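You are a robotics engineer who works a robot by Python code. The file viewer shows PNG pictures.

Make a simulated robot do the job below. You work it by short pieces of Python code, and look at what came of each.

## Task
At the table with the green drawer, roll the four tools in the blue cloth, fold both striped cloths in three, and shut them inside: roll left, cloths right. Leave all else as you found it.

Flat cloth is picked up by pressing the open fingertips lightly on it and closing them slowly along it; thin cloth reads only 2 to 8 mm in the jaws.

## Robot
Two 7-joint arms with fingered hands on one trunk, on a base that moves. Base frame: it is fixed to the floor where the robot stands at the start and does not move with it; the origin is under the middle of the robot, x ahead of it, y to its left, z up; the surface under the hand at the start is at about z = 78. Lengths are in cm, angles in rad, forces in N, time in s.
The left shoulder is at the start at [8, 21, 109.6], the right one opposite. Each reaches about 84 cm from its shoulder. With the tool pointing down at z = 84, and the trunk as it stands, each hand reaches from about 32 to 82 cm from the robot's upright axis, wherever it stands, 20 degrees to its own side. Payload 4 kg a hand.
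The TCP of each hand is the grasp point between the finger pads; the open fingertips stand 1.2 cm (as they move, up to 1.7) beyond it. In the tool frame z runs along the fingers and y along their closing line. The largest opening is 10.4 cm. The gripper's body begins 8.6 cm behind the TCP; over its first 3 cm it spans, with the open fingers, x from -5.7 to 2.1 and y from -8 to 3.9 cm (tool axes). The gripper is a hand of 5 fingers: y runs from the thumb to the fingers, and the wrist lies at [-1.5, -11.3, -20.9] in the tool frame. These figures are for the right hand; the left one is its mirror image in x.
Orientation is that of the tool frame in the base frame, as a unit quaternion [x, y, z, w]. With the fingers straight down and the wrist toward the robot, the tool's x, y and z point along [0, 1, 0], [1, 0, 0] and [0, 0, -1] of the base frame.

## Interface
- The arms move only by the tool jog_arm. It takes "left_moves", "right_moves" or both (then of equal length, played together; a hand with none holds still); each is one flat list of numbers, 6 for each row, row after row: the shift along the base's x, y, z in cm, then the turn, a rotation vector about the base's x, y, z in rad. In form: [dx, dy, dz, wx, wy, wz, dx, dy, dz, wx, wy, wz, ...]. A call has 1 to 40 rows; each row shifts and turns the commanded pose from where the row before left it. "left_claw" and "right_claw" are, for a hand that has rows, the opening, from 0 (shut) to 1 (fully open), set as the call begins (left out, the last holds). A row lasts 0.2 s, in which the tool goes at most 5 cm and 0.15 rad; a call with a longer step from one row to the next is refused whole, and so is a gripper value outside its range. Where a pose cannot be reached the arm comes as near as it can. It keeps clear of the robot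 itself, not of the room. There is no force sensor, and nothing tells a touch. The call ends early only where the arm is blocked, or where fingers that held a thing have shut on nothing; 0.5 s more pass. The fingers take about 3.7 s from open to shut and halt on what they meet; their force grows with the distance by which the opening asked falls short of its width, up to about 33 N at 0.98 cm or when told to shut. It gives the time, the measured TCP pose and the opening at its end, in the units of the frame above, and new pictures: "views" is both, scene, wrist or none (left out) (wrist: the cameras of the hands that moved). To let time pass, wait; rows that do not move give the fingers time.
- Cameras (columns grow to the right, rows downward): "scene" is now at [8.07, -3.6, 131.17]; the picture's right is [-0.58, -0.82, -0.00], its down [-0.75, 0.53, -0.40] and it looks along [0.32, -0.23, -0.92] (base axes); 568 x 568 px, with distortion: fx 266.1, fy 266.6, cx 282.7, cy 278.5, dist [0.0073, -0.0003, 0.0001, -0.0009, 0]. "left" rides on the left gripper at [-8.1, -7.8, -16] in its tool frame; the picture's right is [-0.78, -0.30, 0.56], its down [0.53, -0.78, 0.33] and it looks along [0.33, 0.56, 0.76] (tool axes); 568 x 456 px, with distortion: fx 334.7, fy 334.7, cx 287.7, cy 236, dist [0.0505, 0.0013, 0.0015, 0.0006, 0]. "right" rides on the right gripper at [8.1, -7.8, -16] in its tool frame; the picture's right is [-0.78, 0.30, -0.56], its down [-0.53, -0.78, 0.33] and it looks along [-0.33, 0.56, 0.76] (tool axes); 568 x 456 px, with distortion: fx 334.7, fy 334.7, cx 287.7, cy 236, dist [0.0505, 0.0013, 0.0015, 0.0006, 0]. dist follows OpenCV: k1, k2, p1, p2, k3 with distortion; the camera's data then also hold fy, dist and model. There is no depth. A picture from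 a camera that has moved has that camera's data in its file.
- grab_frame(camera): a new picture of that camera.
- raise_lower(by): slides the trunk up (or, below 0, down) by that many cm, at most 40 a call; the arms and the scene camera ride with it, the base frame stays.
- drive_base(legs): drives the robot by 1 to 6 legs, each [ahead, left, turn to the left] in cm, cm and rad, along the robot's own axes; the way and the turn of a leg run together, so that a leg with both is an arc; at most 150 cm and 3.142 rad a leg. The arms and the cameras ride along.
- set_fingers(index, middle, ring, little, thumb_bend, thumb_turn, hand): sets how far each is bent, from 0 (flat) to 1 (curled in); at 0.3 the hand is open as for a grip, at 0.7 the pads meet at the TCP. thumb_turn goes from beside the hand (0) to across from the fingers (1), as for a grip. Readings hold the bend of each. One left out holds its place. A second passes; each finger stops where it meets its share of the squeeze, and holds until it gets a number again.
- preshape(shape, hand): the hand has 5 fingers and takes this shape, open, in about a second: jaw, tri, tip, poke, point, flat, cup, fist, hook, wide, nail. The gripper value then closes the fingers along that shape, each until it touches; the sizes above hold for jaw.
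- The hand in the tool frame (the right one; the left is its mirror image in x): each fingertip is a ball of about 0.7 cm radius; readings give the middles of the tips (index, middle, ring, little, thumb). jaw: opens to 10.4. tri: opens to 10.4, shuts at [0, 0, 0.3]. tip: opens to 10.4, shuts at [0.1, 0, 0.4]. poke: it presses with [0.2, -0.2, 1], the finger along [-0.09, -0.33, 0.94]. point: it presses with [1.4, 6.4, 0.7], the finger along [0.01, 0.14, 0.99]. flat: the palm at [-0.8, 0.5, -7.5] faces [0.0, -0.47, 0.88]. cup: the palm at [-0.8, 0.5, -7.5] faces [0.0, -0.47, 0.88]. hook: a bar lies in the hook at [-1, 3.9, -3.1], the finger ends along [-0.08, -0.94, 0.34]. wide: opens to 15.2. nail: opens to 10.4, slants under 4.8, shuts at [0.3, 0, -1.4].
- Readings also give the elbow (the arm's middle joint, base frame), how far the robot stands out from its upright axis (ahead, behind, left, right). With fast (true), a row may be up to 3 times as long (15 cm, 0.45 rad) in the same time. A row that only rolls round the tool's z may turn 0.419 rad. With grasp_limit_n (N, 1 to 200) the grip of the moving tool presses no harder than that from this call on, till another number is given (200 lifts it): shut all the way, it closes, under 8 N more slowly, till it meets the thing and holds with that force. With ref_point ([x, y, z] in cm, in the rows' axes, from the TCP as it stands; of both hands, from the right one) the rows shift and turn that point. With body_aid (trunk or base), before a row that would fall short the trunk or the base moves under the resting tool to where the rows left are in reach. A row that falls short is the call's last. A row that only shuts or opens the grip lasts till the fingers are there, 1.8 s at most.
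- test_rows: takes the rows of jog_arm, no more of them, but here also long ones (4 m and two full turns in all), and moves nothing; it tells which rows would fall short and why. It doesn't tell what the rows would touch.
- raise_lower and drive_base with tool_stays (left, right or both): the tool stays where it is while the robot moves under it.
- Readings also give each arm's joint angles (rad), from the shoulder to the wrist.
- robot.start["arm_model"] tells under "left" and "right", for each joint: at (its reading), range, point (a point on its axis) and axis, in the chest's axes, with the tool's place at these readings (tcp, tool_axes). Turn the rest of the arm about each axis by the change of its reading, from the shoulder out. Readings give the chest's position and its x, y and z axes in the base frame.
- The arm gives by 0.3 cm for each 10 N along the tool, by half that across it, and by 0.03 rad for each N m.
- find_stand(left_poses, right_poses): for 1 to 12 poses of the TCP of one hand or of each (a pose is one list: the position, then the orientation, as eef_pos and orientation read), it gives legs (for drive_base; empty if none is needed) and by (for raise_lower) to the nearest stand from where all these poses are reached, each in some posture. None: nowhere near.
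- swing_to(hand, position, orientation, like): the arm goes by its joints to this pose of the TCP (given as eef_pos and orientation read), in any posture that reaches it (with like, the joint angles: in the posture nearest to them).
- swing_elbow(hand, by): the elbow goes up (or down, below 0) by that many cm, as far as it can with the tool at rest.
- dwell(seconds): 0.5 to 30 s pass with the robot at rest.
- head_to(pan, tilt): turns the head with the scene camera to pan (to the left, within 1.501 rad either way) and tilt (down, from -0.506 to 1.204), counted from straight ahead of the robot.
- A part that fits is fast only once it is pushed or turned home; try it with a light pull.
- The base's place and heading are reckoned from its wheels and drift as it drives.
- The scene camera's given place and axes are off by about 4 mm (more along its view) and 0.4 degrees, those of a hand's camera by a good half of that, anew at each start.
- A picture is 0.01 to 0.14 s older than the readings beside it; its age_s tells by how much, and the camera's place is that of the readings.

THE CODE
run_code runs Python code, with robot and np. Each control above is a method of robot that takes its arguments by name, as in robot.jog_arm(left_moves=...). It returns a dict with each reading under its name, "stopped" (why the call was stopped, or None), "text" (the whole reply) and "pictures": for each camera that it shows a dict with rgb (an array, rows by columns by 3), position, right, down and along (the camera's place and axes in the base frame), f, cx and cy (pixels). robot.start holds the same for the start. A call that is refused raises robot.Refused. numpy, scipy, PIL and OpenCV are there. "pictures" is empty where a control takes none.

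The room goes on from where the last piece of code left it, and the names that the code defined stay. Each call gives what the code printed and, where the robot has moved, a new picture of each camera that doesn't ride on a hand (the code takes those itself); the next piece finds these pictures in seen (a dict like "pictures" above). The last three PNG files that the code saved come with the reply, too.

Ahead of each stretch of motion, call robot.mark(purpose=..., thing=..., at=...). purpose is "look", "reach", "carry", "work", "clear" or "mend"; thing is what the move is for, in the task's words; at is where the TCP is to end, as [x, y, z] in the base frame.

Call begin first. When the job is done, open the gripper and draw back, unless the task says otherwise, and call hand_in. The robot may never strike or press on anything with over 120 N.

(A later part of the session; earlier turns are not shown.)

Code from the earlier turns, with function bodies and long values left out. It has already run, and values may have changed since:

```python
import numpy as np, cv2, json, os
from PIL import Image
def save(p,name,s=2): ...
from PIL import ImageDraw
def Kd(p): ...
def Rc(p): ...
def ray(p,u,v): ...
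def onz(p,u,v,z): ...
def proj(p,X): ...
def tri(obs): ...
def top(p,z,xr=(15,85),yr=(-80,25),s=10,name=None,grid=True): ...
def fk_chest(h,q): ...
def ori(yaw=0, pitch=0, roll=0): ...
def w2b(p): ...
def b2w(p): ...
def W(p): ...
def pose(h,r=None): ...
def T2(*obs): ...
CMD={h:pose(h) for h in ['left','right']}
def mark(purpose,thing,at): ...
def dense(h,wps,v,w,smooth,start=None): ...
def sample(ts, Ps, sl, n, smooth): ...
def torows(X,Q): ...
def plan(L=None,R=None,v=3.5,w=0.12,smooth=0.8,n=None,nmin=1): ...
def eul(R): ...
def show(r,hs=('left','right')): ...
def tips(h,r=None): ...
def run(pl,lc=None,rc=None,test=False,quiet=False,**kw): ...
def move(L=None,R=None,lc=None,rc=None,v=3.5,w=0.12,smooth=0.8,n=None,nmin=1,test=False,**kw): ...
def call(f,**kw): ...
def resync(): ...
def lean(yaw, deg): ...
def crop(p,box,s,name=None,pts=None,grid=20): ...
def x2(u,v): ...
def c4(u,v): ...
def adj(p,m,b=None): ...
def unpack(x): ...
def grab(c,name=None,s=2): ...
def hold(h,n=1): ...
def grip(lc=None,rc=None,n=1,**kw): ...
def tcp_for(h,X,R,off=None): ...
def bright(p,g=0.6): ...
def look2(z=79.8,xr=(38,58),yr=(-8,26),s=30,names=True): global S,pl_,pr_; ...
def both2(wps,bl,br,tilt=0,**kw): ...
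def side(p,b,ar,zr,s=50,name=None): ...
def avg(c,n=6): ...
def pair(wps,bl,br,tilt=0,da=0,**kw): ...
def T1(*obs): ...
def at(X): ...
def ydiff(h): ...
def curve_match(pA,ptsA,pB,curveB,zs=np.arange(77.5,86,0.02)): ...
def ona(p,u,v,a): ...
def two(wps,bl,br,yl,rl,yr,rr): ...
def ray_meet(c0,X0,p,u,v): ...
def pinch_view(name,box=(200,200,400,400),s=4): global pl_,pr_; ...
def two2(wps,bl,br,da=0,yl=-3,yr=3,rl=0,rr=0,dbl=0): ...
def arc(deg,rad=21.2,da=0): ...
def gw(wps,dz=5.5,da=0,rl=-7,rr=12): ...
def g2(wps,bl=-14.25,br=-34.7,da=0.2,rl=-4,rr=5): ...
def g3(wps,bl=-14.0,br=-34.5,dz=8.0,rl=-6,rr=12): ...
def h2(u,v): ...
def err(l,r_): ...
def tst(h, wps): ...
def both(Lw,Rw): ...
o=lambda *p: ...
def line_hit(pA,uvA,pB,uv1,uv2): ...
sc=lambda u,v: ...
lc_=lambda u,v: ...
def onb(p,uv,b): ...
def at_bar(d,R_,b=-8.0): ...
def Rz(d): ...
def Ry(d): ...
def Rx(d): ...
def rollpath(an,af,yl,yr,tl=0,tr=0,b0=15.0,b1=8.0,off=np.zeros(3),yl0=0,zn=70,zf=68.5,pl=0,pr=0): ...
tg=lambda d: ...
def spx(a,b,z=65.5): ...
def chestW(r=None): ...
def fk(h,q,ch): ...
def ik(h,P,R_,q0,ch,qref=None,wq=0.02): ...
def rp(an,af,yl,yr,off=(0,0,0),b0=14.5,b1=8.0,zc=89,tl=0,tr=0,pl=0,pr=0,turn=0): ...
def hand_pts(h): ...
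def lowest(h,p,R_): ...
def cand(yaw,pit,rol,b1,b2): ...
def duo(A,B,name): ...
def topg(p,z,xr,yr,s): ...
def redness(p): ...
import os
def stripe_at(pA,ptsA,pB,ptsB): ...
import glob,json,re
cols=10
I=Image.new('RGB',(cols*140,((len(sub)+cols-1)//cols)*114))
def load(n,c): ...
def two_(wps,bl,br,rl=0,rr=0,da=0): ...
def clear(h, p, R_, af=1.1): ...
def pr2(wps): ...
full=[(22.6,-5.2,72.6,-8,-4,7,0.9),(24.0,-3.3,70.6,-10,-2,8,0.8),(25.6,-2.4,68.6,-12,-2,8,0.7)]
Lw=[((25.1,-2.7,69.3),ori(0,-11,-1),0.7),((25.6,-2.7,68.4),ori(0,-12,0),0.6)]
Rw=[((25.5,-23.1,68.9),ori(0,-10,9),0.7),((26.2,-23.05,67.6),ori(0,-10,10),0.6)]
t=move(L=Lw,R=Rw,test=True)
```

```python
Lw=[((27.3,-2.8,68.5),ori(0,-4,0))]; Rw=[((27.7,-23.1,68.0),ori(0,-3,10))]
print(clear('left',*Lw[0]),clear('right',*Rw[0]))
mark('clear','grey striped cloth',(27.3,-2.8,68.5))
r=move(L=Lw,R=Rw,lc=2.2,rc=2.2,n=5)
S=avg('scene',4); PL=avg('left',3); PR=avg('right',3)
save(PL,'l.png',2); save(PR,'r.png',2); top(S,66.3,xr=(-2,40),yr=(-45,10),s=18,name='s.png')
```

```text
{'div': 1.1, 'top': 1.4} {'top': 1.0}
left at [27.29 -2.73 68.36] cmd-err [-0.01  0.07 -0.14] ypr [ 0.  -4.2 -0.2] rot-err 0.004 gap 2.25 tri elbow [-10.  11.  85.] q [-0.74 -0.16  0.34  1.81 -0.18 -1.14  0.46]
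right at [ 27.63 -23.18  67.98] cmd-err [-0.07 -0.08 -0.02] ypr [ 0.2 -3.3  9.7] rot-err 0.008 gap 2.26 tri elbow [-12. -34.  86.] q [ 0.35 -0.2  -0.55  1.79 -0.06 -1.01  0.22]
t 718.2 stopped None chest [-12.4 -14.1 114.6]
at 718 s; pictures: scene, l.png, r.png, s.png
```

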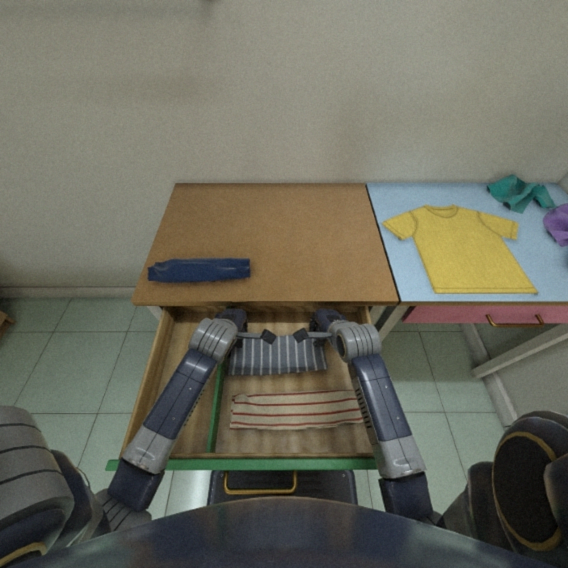

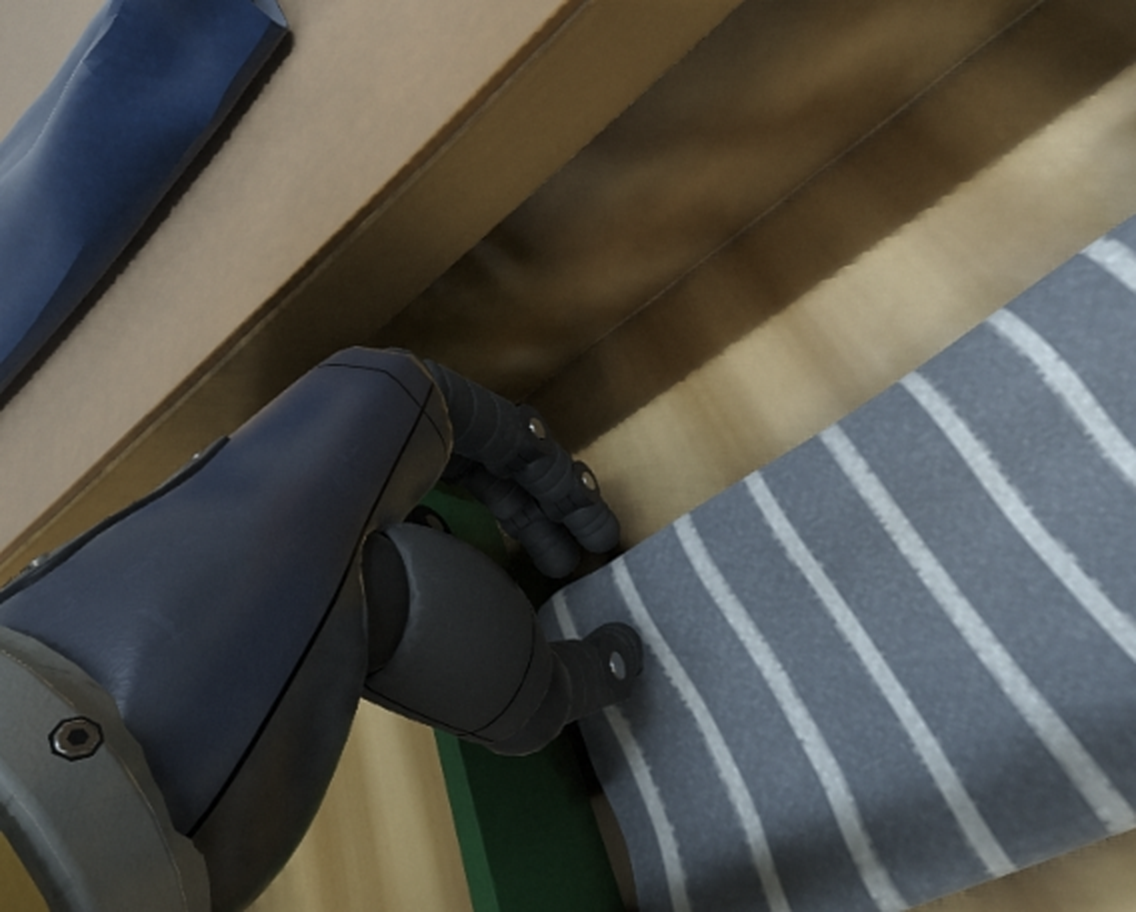

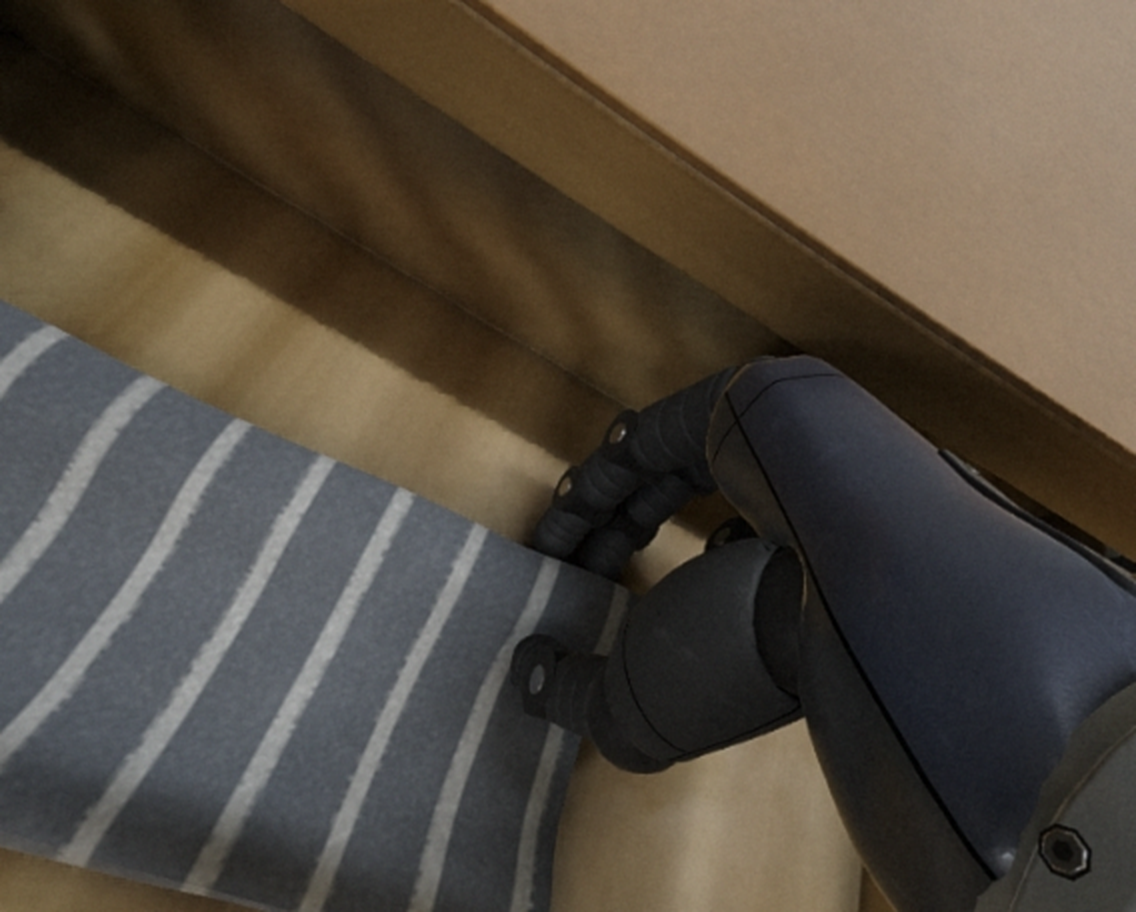

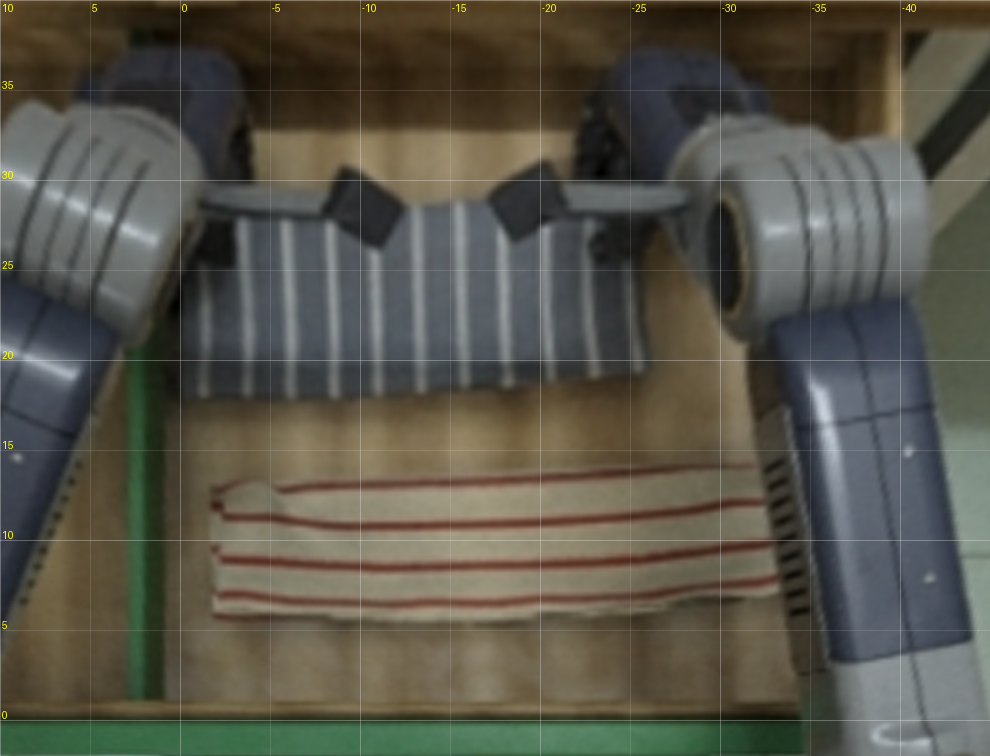

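```python
Lw=[((27.3,-2.8,71.6),ori(0,1,0),1.0),((26.0,-2.0,75),ori(0,3,0),2.0),((26.5,1,81),ori(0,2,0),2.6)]
Rw=[((27.7,-23.1,71.6),ori(0,2,9),1.0),((26.2,-22.6,75),ori(0,3,7),2.0),((26.5,-21,81),ori(0,2,4),2.6)]
for (pl_,Rl,_),(pr_,Rr,_) in zip(Lw,Rw): print(pl_,clear('left',pl_,Rl),clear('right',pr_,Rr))
mark('clear','grey striped cloth',(26.5,1,81))
r=move(L=Lw,R=Rw,smooth=0.6)
S=avg('scene',4); PL=avg('left',3); PR=avg('right',3)
save(PL,'l.png',2); save(PR,'r.png',2); top(S,66.3,xr=(-2,40),yr=(-45,22),s=16,name='s.png')
for dz in (0,-7,-12):
    Lr,Rr=rp(6.0,27.8,90,90,(0,0,dz))
    print(dz,both([((33,10,86+dz),ori(0,0,0))]+Lr,[((33,-13,86+dz),ori(0,0,0))]+Rr)[:600].replace('\n',' | '))
```

```text
(27.3, -2.8, 71.6) {'div': 2.3, 'top': 2.0} {'top': 1.7}
(26.0, -2.0, 75) {} {}
(26.5, 1, 81) {} {}
left at [26.4   1.12 80.93] cmd-err [-0.1   0.12 -0.07] ypr [ 0.   2.3 -0.3] rot-err 0.008 gap 2.25 tri elbow [-10.  10.  85.] q [-0.66 -0.16  0.41  2.22 -0.11 -1.4   0.27]
right at [ 26.43 -21.03  80.99] cmd-err [-0.07 -0.03 -0.01] ypr [-0.2  1.9  4. ] rot-err 0.003 gap 2.27 tri elbow [ -8. -36.  85.] q [ 0.25 -0.05 -0.77  2.13 -0.3  -1.45  0.47]
t 720.7 stopped None chest [-12.4 -14.1 114.6]
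0 left hand would fall short: row 7, 8, 9 (row 7: the arm would meet the robot's body; short by 3.5 cm and 0.157 rad; another posture of the arm reaches the last pose; with body_aid the robot looks for a place from which the rows are in reach) | 
-7 every row is in reach | 
-12 every row is in reach |
at 721 s; pictures: scene, l.png, r.png, s.png
```

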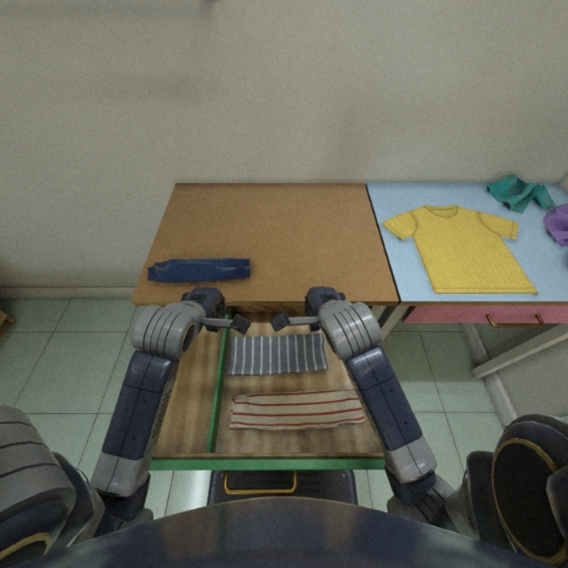

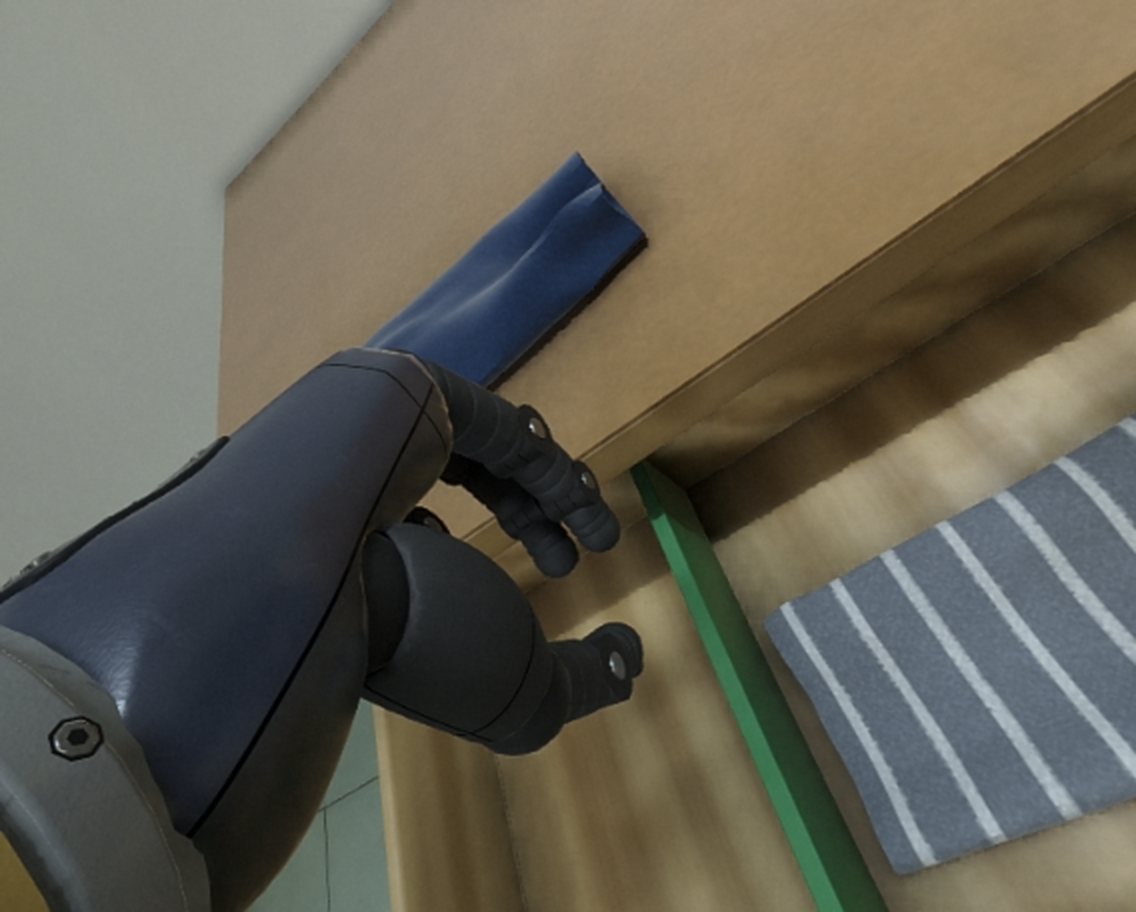

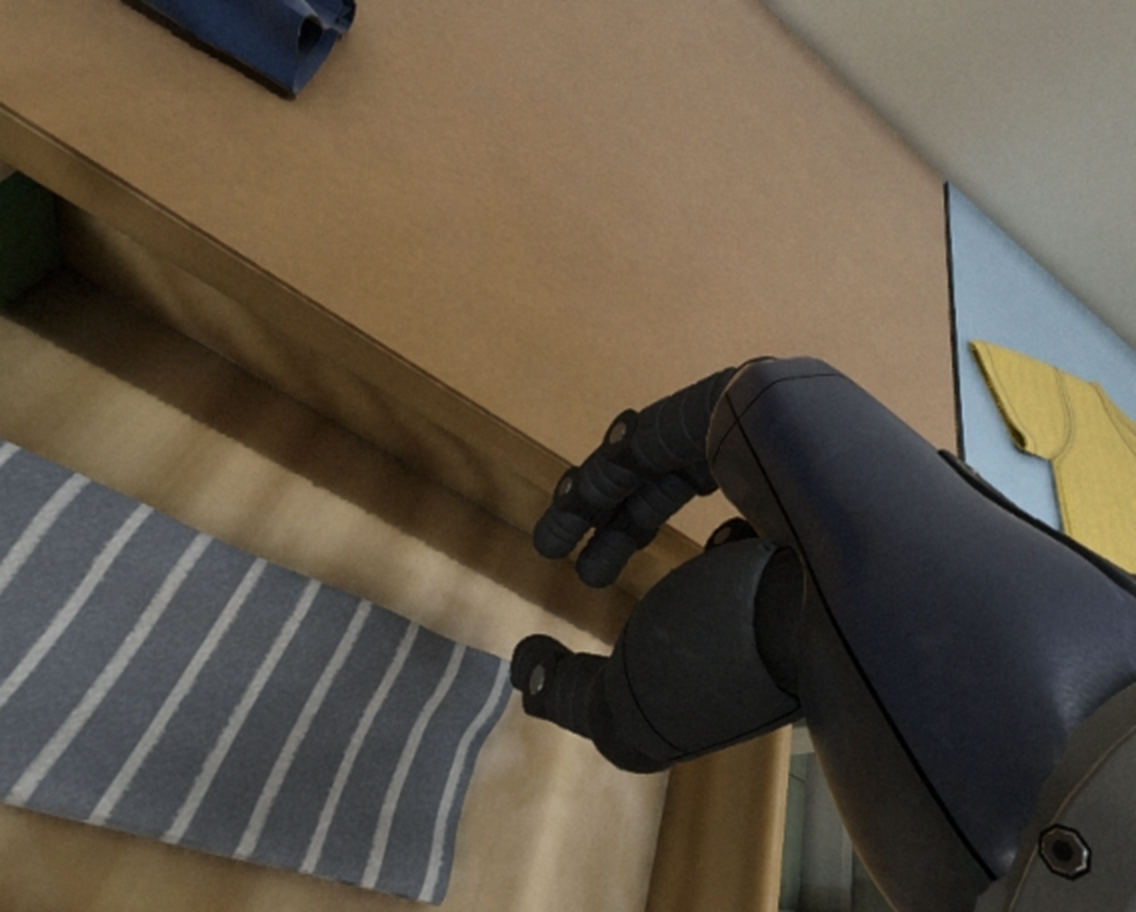

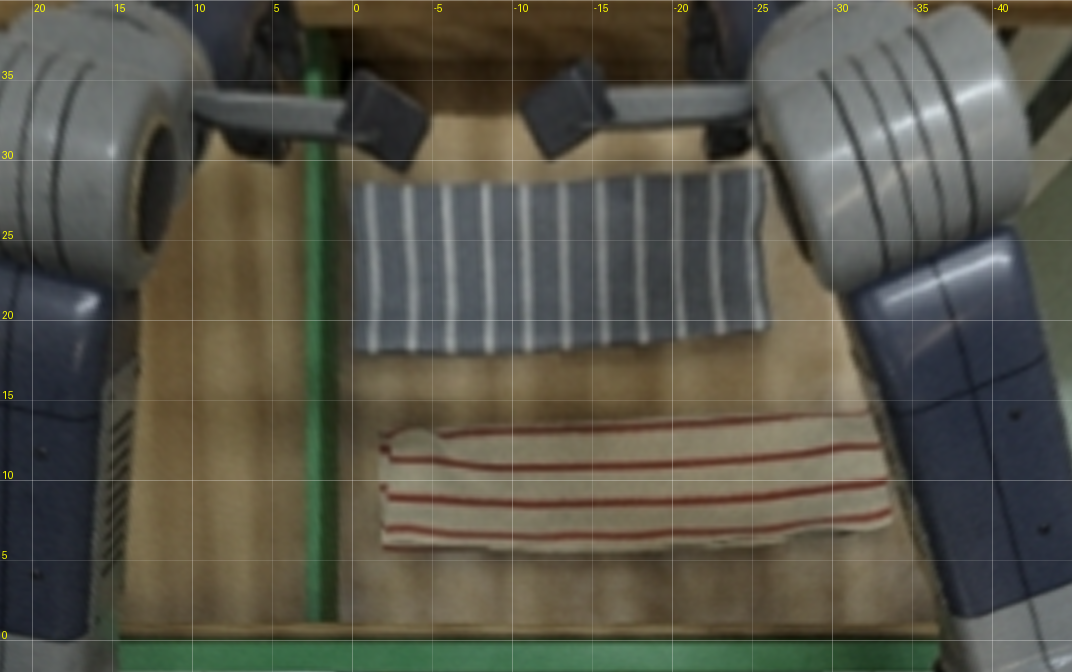

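```python
mark('reach','roll of tools',(42.3,19.8,85))
r=call('raise_lower',by=7)
for h in CMD: CMD[h]=(CMD[h][0]+[0,0,7],CMD[h][1])
Lw=[((36,12,88),ori(0,0,0)),((42.3,19.8,84.5),ori(0,0,0))]; Rw=[((36,-10.5,88),ori(0,0,1)),((42.3,-3.0,84.5),ori(0,0,0))]
t=move(L=Lw,R=Rw,v=3.2,test=True)
if 'every row' in t['text']:
    r=move(L=Lw,R=Rw,v=3.2,lc=3.0,rc=3.0); CH=chestW()
    S=avg('scene',4); PL=avg('left',5); PR=avg('right',5)
    g=lambda p:dict(p,rgb=(255*(p['rgb']/255.)**0.6).astype('u1'))
    save(g(PL),'l.png',2); save(g(PR),'r.png',2)
    duo(topg(g(PL),79.5,(35,50),(9,25),36),topg(g(PR),79.5,(35,50),(-8,8),36),'t.png')
```

```text
10 rows: every row is in reach
left fingertips at the last pose, as now bent (base frame): [[47.9, 3.0, 83.9], [48.4, 4.5, 83.9], [46.6, 7.0, 89.8], [46.9, 8.1, 90.5], [44.6, 5.0, 84.0]]
right fingertips at the last pose, as now bent (base frame): [[40.7, -17.0, 84.0], [40.1, -18.7, 84.0], [37.2, -19.3, 90.0], [36.7, -20.3, 90.6], [36.9, -16.6, 84.1]]
left at [42.23 19.83 84.28] cmd-err [-0.07  0.03 -0.22] ypr [-0.1 -0.1 -0.3] rot-err 0.007 gap 2.98 tri elbow [ 9.  4. 95.] q [-0.11  0.51  0.72  1.49  0.04 -1.35 -0.63]
right at [42.3  -3.12 84.39] cmd-err [ 0.   -0.12 -0.11] ypr [ 0.   0.1 -0.1] rot-err 0.002 gap 3.02 tri elbow [ 15. -30. 100.] q [-0.33  0.8  -0.76  1.08 -0.02 -1.35  1.02]
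t 725.3 stopped None chest [-12.2 -14.  121.6]
at 725 s; pictures: scene, l.png, r.png, t.png
```

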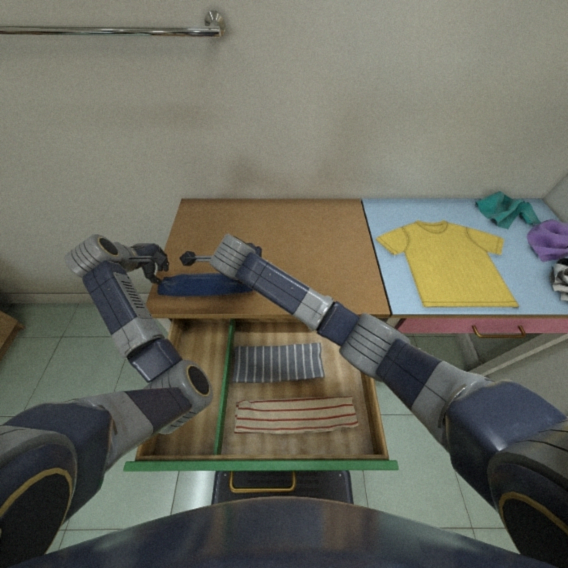

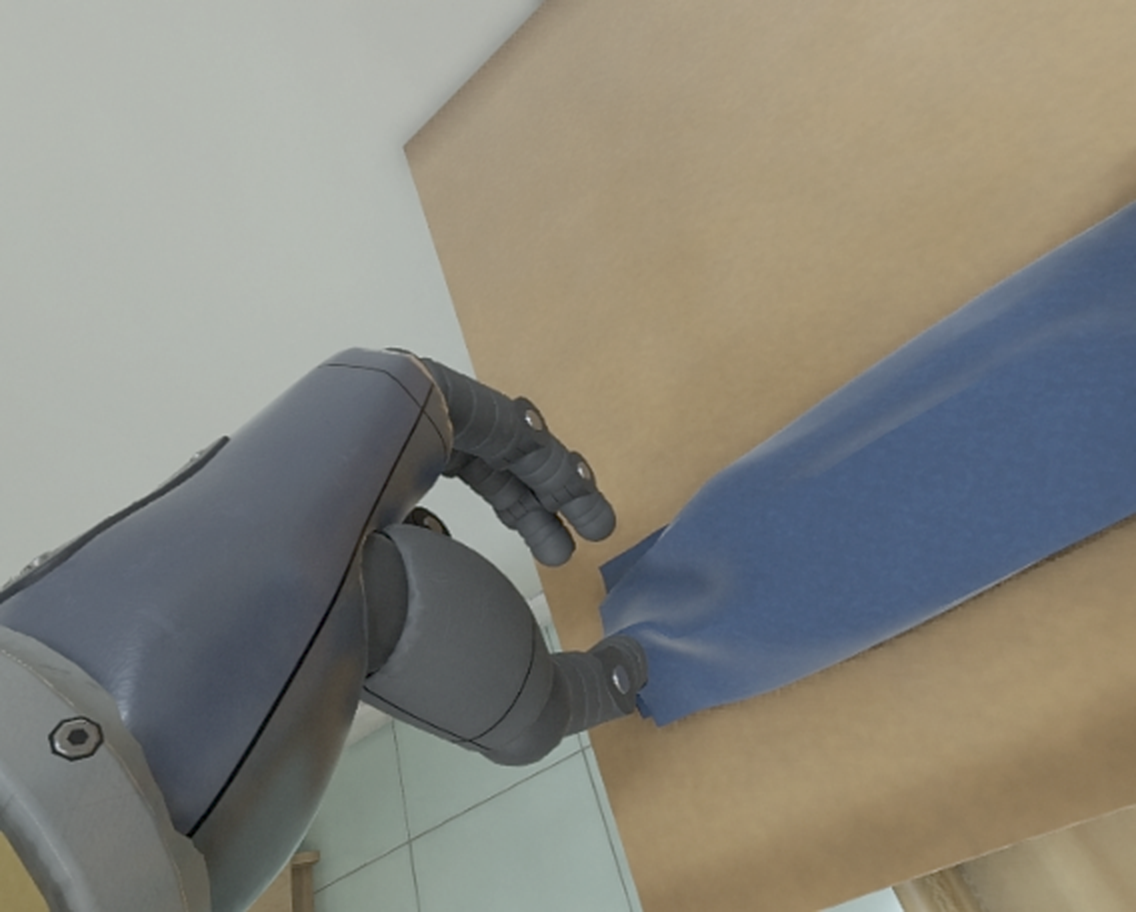

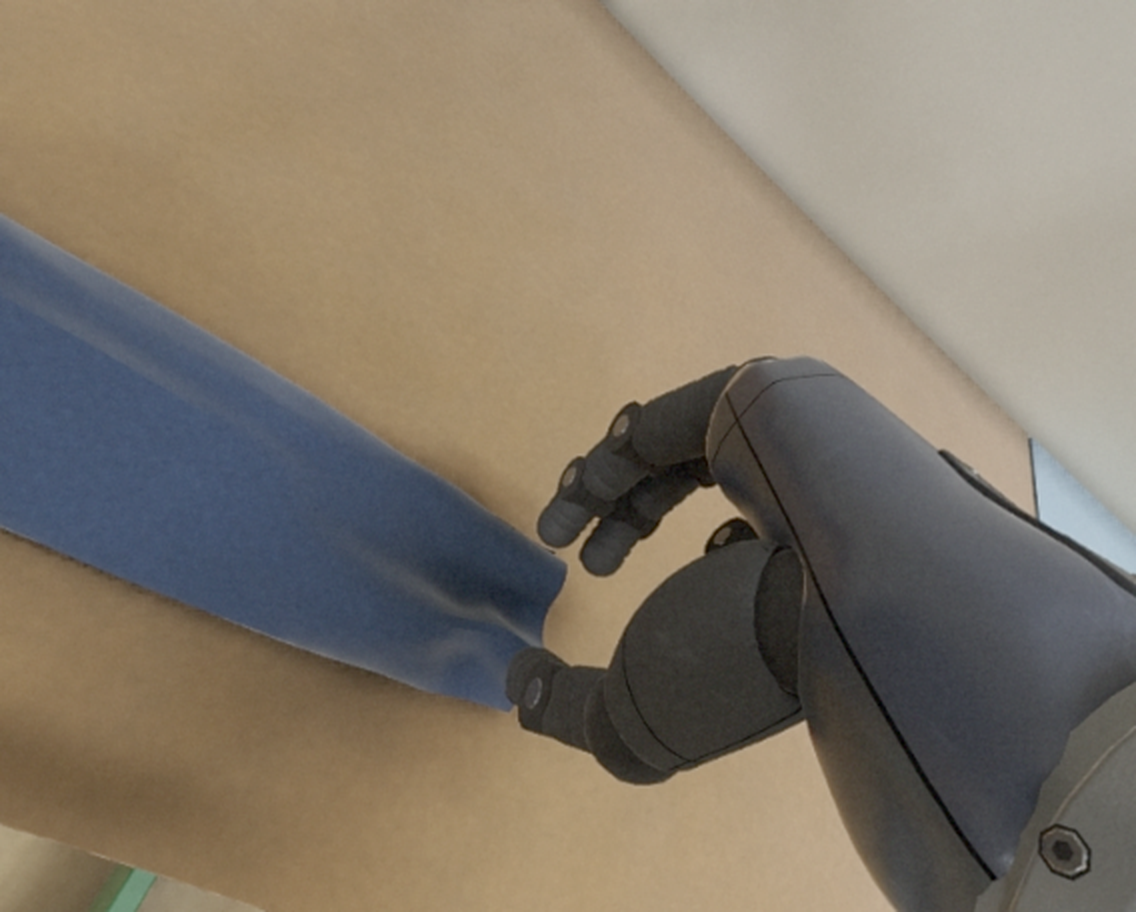

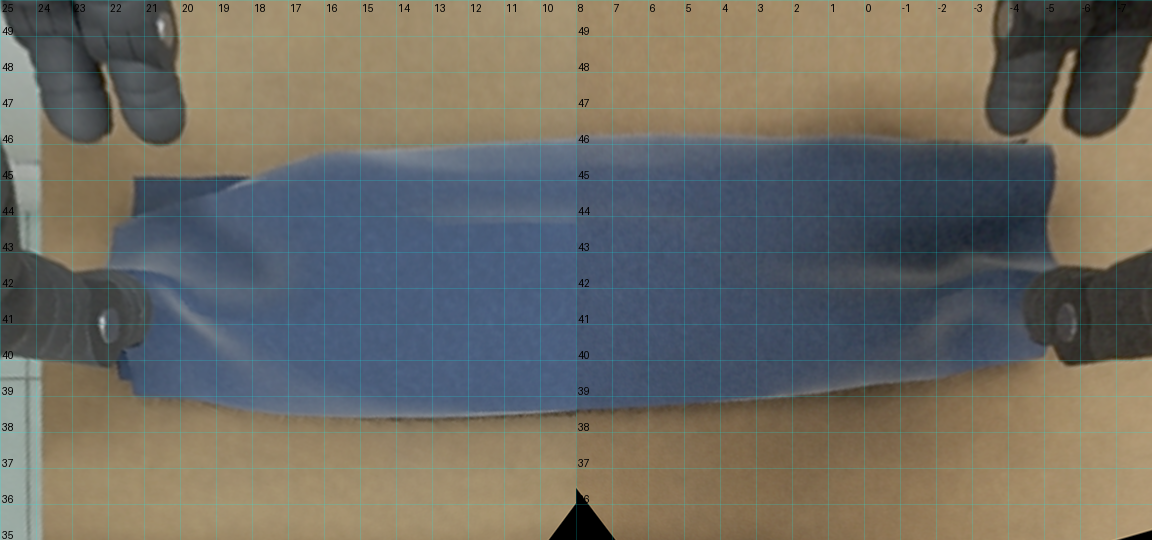

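```python
fl=sorted([f for f in os.listdir('pics') if f.endswith('png') and 505<=int(f.split('_')[0])<=546],key=lambda f:int(f.split('_')[0]))
sel=[];last={}
for f in fl:
    n,c=f[:-4].split('_'); j=json.load(open('pics/'+f.replace('.png','.json'))); pos=np.array(j['position'])
    if c!='scene' and (c not in last or np.linalg.norm(pos-last[c])>0.3 or True):
        if c in last and np.linalg.norm(pos-last[c][0])<0.3 and int(n)-last[c][1]<=1: last[c]=(pos,int(n)); continue
        sel.append((f,b2w(pos))); last[c]=(pos,int(n))
print([(f,np.round(p,1).tolist()) for f,p in sel])
cols=4; I=Image.new('RGB',(cols*340,((len(sel)+cols-1)//cols)*273))
for i,(f,p) in enumerate(sel):
    im=np.array(Image.open('pics/'+f).convert('RGB')); t=Image.fromarray((255*(im/255.)**0.6).astype('u1')).resize((340,273)); ImageDraw.Draw(t).text((2,2),f,fill=(255,0,0)); I.paste(t,((i%cols)*340,(i//cols)*273))
I.save('a.png')
```

```text
Traceback (most recent call last):
  File "code281", line 5, in <module>
    if c!='scene' and (c not in last or np.linalg.norm(pos-last[c])>0.3 or True):
                                                       ~~~^~~~~~~~
ValueError: setting an array element with a sequence. The requested array has an inhomogeneous shape after 1 dimensions. The detected shape was (2,) + inhomogeneous part.
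at 725 s; pictures: none, as the robot has not moved
```

```python
sel=[];last={}
for f in fl:
    n,c=f[:-4].split('_'); n=int(n)
    if c=='scene': continue
    pos=np.array(json.load(open('pics/'+f.replace('.png','.json')))['position'])
    dup=c in last and np.linalg.norm(pos-last[c][0])<0.3 and n-last[c][1]<=1
    last[c]=(pos,n)
    if not dup: sel.append((f,b2w(pos)))
print([(f,np.round(p,1).tolist()) for f,p in sel])
cols=4; I=Image.new('RGB',(cols*340,((len(sel)+cols-1)//cols)*273))
for i,(f,p) in enumerate(sel):
    im=np.array(Image.open('pics/'+f).convert('RGB')); t=Image.fromarray((255*(im/255.)**0.6).astype('u1')).resize((340,273)); ImageDraw.Draw(t).text((2,2),f,fill=(255,0,0)); I.paste(t,((i%cols)*340,(i//cols)*273))
I.save('a.png')
```

```text
[('505_left.png', [37.4, 11.9, 101.8]), ('506_right.png', [37.3, 3.6, 101.8]), ('511_left.png', [37.6, 12.0, 95.5]), ('512_right.png', [37.7, 3.6, 95.5]), ('514_left.png', [37.5, 11.9, 95.6]), ('515_right.png', [37.7, 3.7, 95.6]), ('518_left.png', [37.7, 11.7, 99.2]), ('519_right.png', [37.8, 3.8, 99.3]), ('523_left.png', [39.2, 11.7, 104.3]), ('524_right.png', [39.4, 3.9, 104.3]), ('532_left.png', [34.9, 12.3, 98.6]), ('533_right.png', [34.7, 4.5, 98.8]), ('543_left.png', [38.8, 13.1, 109.0]), ('544_right.png', [38.7, -1.7, 109.1])]
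at 725 s; pictures: a.png
```

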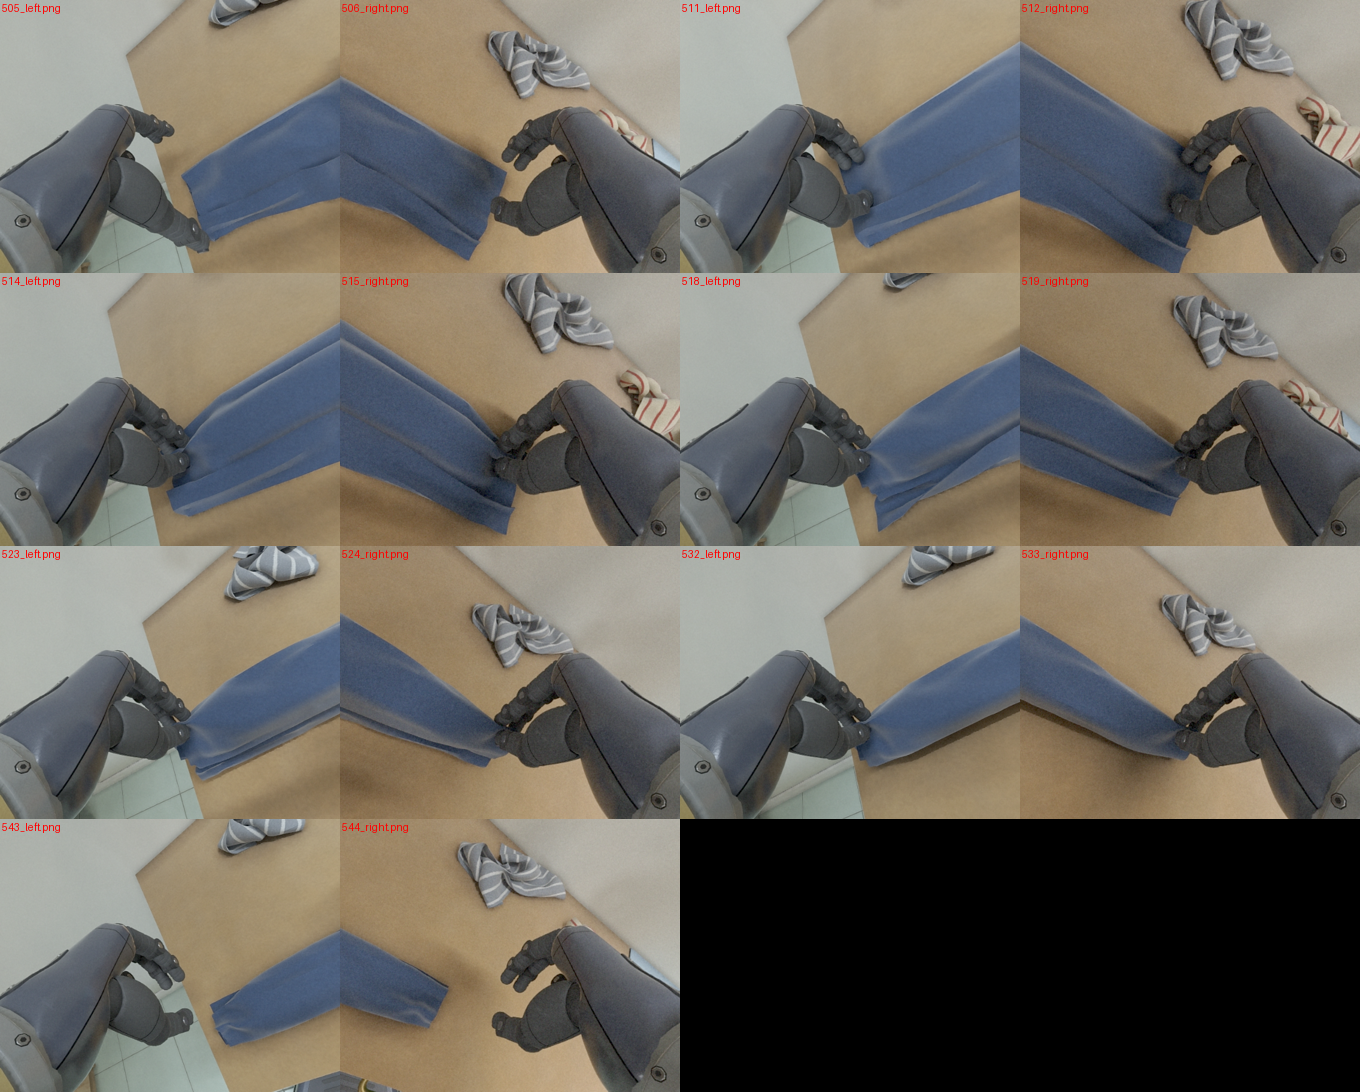

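```python
_hp=hand_pts
def hand_pts(h):
    P=_hp(h); s=-1 if h=='left' else 1
    E=np.array([(-4.6*s,2.0,-6.0,.95),(-4.7*s,2.0,-7.3,.95),(-5.7*s,0,-10,0),(-5.7*s,3.9,-10,0),(-5.8*s,0,-12.9,0),(-5.7*s,-8,-8.6,0)])
    return np.vstack([P,E])
def rollway(an,af,zn,zf,tl,tr,pl,pr,b0=13.5,b1=9.3,zc=87.5,yl=90,yr=90):
    PLp=np.array([42.1,19.3]); PRp=np.array([42.9,-2.8]); s0=np.linalg.norm(PLp-PRp); c0=(PLp+PRp)/2; th0=np.degrees(np.arctan2(-(PLp-PRp)[0],(PLp-PRp)[1]))
    c1=np.array([(an+af)/2,b0]); s1=af-an; Lw=[];Rw=[]
    for f,g,z in ((0.12,0.2,zc),(0.35,0.45,zc),(0.6,0.7,zc-0.5),(0.85,0.92,zc-2.5),(1,1,zc-7)):
        c=c0+(c1-c0)*g; s=s0+(s1-s0)*f**3; th=th0+(90-th0)*f; u=(Rz(th)@np.array([0,s/2,0]))[:2]
        k=min(1,f*1.6); m=max(0,(f-0.5)*2)
        Lw.append((np.r_[c+u,z],ori(yl*f,pl*k,tl*m))); Rw.append((np.r_[c-u,z],ori(yr*f,pr*k,-tr*m)))
    RL,RR=Lw[-1][1],Rw[-1][1]
    Lw+=[((an,b0,74.5),RL),((an,(b0+b1)/2,(72+zn)/2),RL),((an,b1,zn),RL)]; Rw+=[((af,b0,74.5),RR),((af,(b0+b1)/2,(72+zf)/2),RR),((af,b1,zf),RR)]
    return Lw,Rw
pkL=[((42.1,19.3,79),ori(0,0,0)),((42.1,19.3,87),ori(0,0,0))]; pkR=[((42.9,-2.8,79),ori(0,0,0)),((42.9,-2.8,87),ori(0,0,0))]
for args in ((6.0,27.8,69,68.6,10,10,-12,12),(6.0,27.8,69,68.6,10,10,12,-12),(6.2,27.6,69,68.6,8,10,-10,10),(6.5,27.3,69,68.6,6,8,-10,10),(4.8,26.6,72.5,68.6,0,0,0,0)):
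    Lw,Rw=rollway(*args)
    print(args,clear('left',*Lw[-1]),clear('right',*Rw[-1]),clear('left',*Lw[-3]),clear('right',*Rw[-3]))
    print('    ',both(pkL+Lw,pkR+Rw)[:330].replace('\n',' | '))
```

```text
(6.0, 27.8, 69, 68.6, 10, 10, -12, 12) {'front': 1.2, 'fwall': 0.3} {'div': 1.0, 'top': 1.0} {'lwall': 2.5} {'lwall': 2.3, 'top': 2.0}
     every row is in reach | 
(6.0, 27.8, 69, 68.6, 10, 10, 12, -12) {'front': 1.3, 'fwall': 0.8, 'div': 1.3} {'top': 0.9} {'lwall': 2.3} {'lwall': 2.5, 'top': 1.3}
     every row is in reach | 
(6.2, 27.6, 69, 68.6, 8, 10, -10, 10) {'front': 1.2, 'fwall': 0.3} {'div': 1.2, 'top': 1.2} {'lwall': 2.4} {'lwall': 2.3, 'top': 2.1}
     every row is in reach | 
(6.5, 27.3, 69, 68.6, 6, 8, -10, 10) {'front': 1.3, 'fwall': 0.4} {'div': 1.3, 'top': 1.2} {'lwall': 2.4} {'lwall': 2.3, 'top': 2.1}
     every row is in reach | 
(4.8, 26.6, 72.5, 68.6, 0, 0, 0, 0) {'front': 1.1, 'fwall': 2.0} {'div': 2.6, 'top': 0.9} {'front': 2.9, 'fwall': 2.1, 'lwall': 2.4} {'lwall': 2.4, 'top': 1.5}
     every row is in reach |
at 725 s; pictures: scene
```

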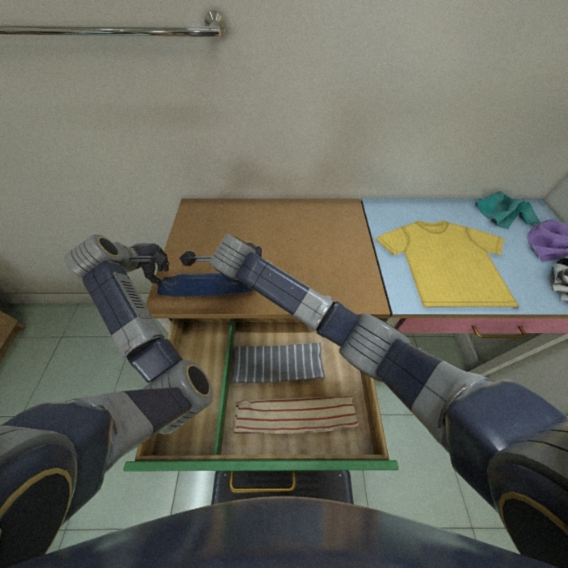

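```python
mark('reach','roll of tools',(42.1,19.3,78.95))
r=move(L=[((42.1,19.3,82.2),ori(0,0,0),1.0),((42.1,19.3,78.95),ori(0,0,0),0.9)],R=[((42.9,-2.8,82.2),ori(0,0,0),1.0),((42.9,-2.8,78.95),ori(0,0,0),0.9)],lc=3.3,rc=3.3)
print(tips('left').round(2)[[0,1,4]],tips('right').round(2)[[0,1,4]])
A0=g(avg('left',4)); B0=g(avg('right',4))
duo(crop(A0,(230,200,420,420),3),crop(B0,(150,200,340,420),3),'a.png')
```

```text
left at [42.13 19.34 79.24] cmd-err [0.03 0.04 0.29] ypr [ 0.   0.4 -0.3] rot-err 0.008 gap 3.41 tri elbow [ 7.  4. 94.] q [-0.15  0.44  0.76  1.4   0.09 -1.18 -0.65]
right at [42.89 -2.89 79.26] cmd-err [-0.01 -0.09  0.31] ypr [0.  0.6 0. ] rot-err 0.010 gap 3.35 tri elbow [ 15. -29.  99.] q [-0.37  0.78 -0.76  0.92 -0.06 -1.18  1.07]
t 727.3 stopped None chest [-12.4 -14.1 121.7]
[[44.4  18.46 78.85]
 [44.42 20.09 78.93]
 [39.55 19.35 78.94]] [[45.16 -1.98 78.86]
 [45.17 -3.74 78.83]
 [40.34 -2.89 78.91]]
at 728 s; pictures: scene, a.png
```

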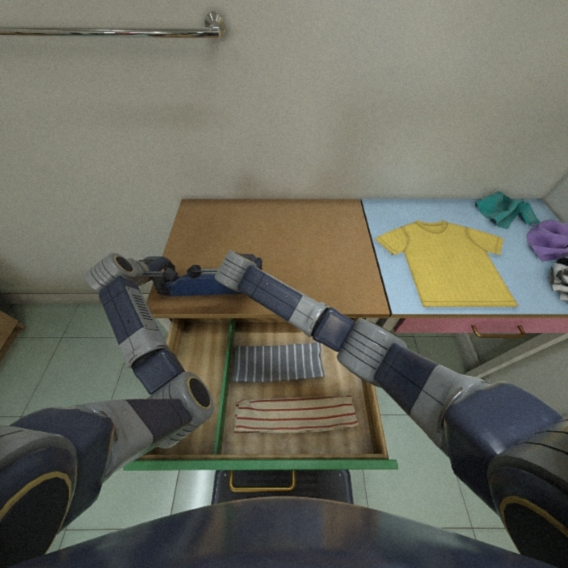

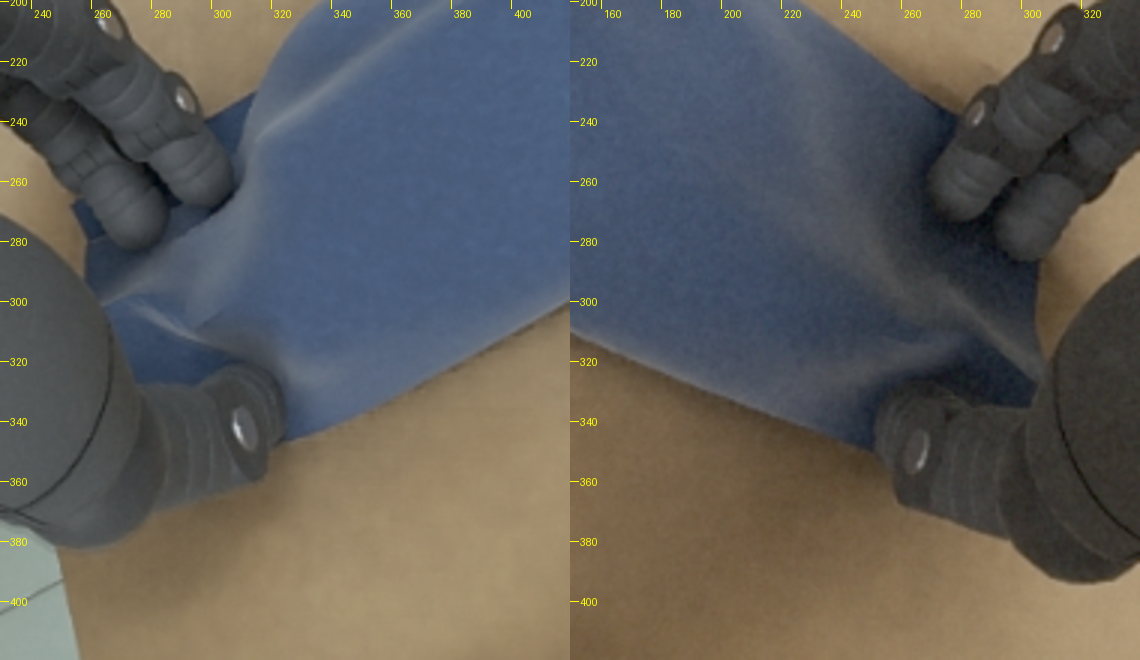

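```python
r=grip(lc=0,rc=0,n=8,grasp_limit_n=8)
print(ydiff('left'),ydiff('right'))
A0=g(avg('left',4)); B0=g(avg('right',4))
duo(crop(A0,(250,180,440,400),3),crop(B0,(130,180,320,400),3),'a.png')
if min(ydiff('left'),ydiff('right'))>1.25:
    mark('carry','roll of tools',(42.1,19.2,84))
    r=move(L=[((42.1,19.3,80.5),None,0.7),((42.1,19.15,84),None,1.0)],R=[((42.9,-2.8,80.5),None,0.7),((42.9,-2.65,84),None,1.0)])
    print(ydiff('left'),ydiff('right'))
    S=avg('scene',4); PL=avg('left',4); PR=avg('right',4)
    save(g(PL),'l.png',2); save(g(PR),'r.png',2)
```

```text
left at [42.12 19.25 79.34] cmd-err [ 0.02 -0.05  0.39] ypr [ 0.   0.3 -0.5] rot-err 0.011 gap 0.0 tri elbow [ 7.  4. 94.] q [-0.15  0.44  0.76  1.4   0.08 -1.19 -0.65]
right at [42.87 -2.75 79.39] cmd-err [-0.03  0.05  0.44] ypr [0.1 0.4 0.3] rot-err 0.009 gap 0.0 tri elbow [ 15. -29.  99.] q [-0.37  0.78 -0.76  0.92 -0.05 -1.18  1.07]
t 730.9 stopped None chest [-12.4 -14.1 121.6]
1.71 1.31
left at [42.01 19.2  83.81] cmd-err [-0.09  0.05 -0.19] ypr [-0.1 -0.1 -0.3] rot-err 0.007 gap 0.0 tri elbow [ 8.  4. 94.] q [-0.14  0.49  0.73  1.5   0.04 -1.33 -0.61]
right at [42.86 -2.72 83.89] cmd-err [-0.04 -0.07 -0.11] ypr [-0.1  0.1 -0.1] rot-err 0.003 gap 0.0 tri elbow [ 16. -29. 100.] q [-0.34  0.82 -0.77  1.04 -0.01 -1.32  1.02]
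t 733.1 stopped None chest [-12.2 -14.  121.6]
1.57 1.09
at 735 s; pictures: scene, a.png, l.png, r.png
```

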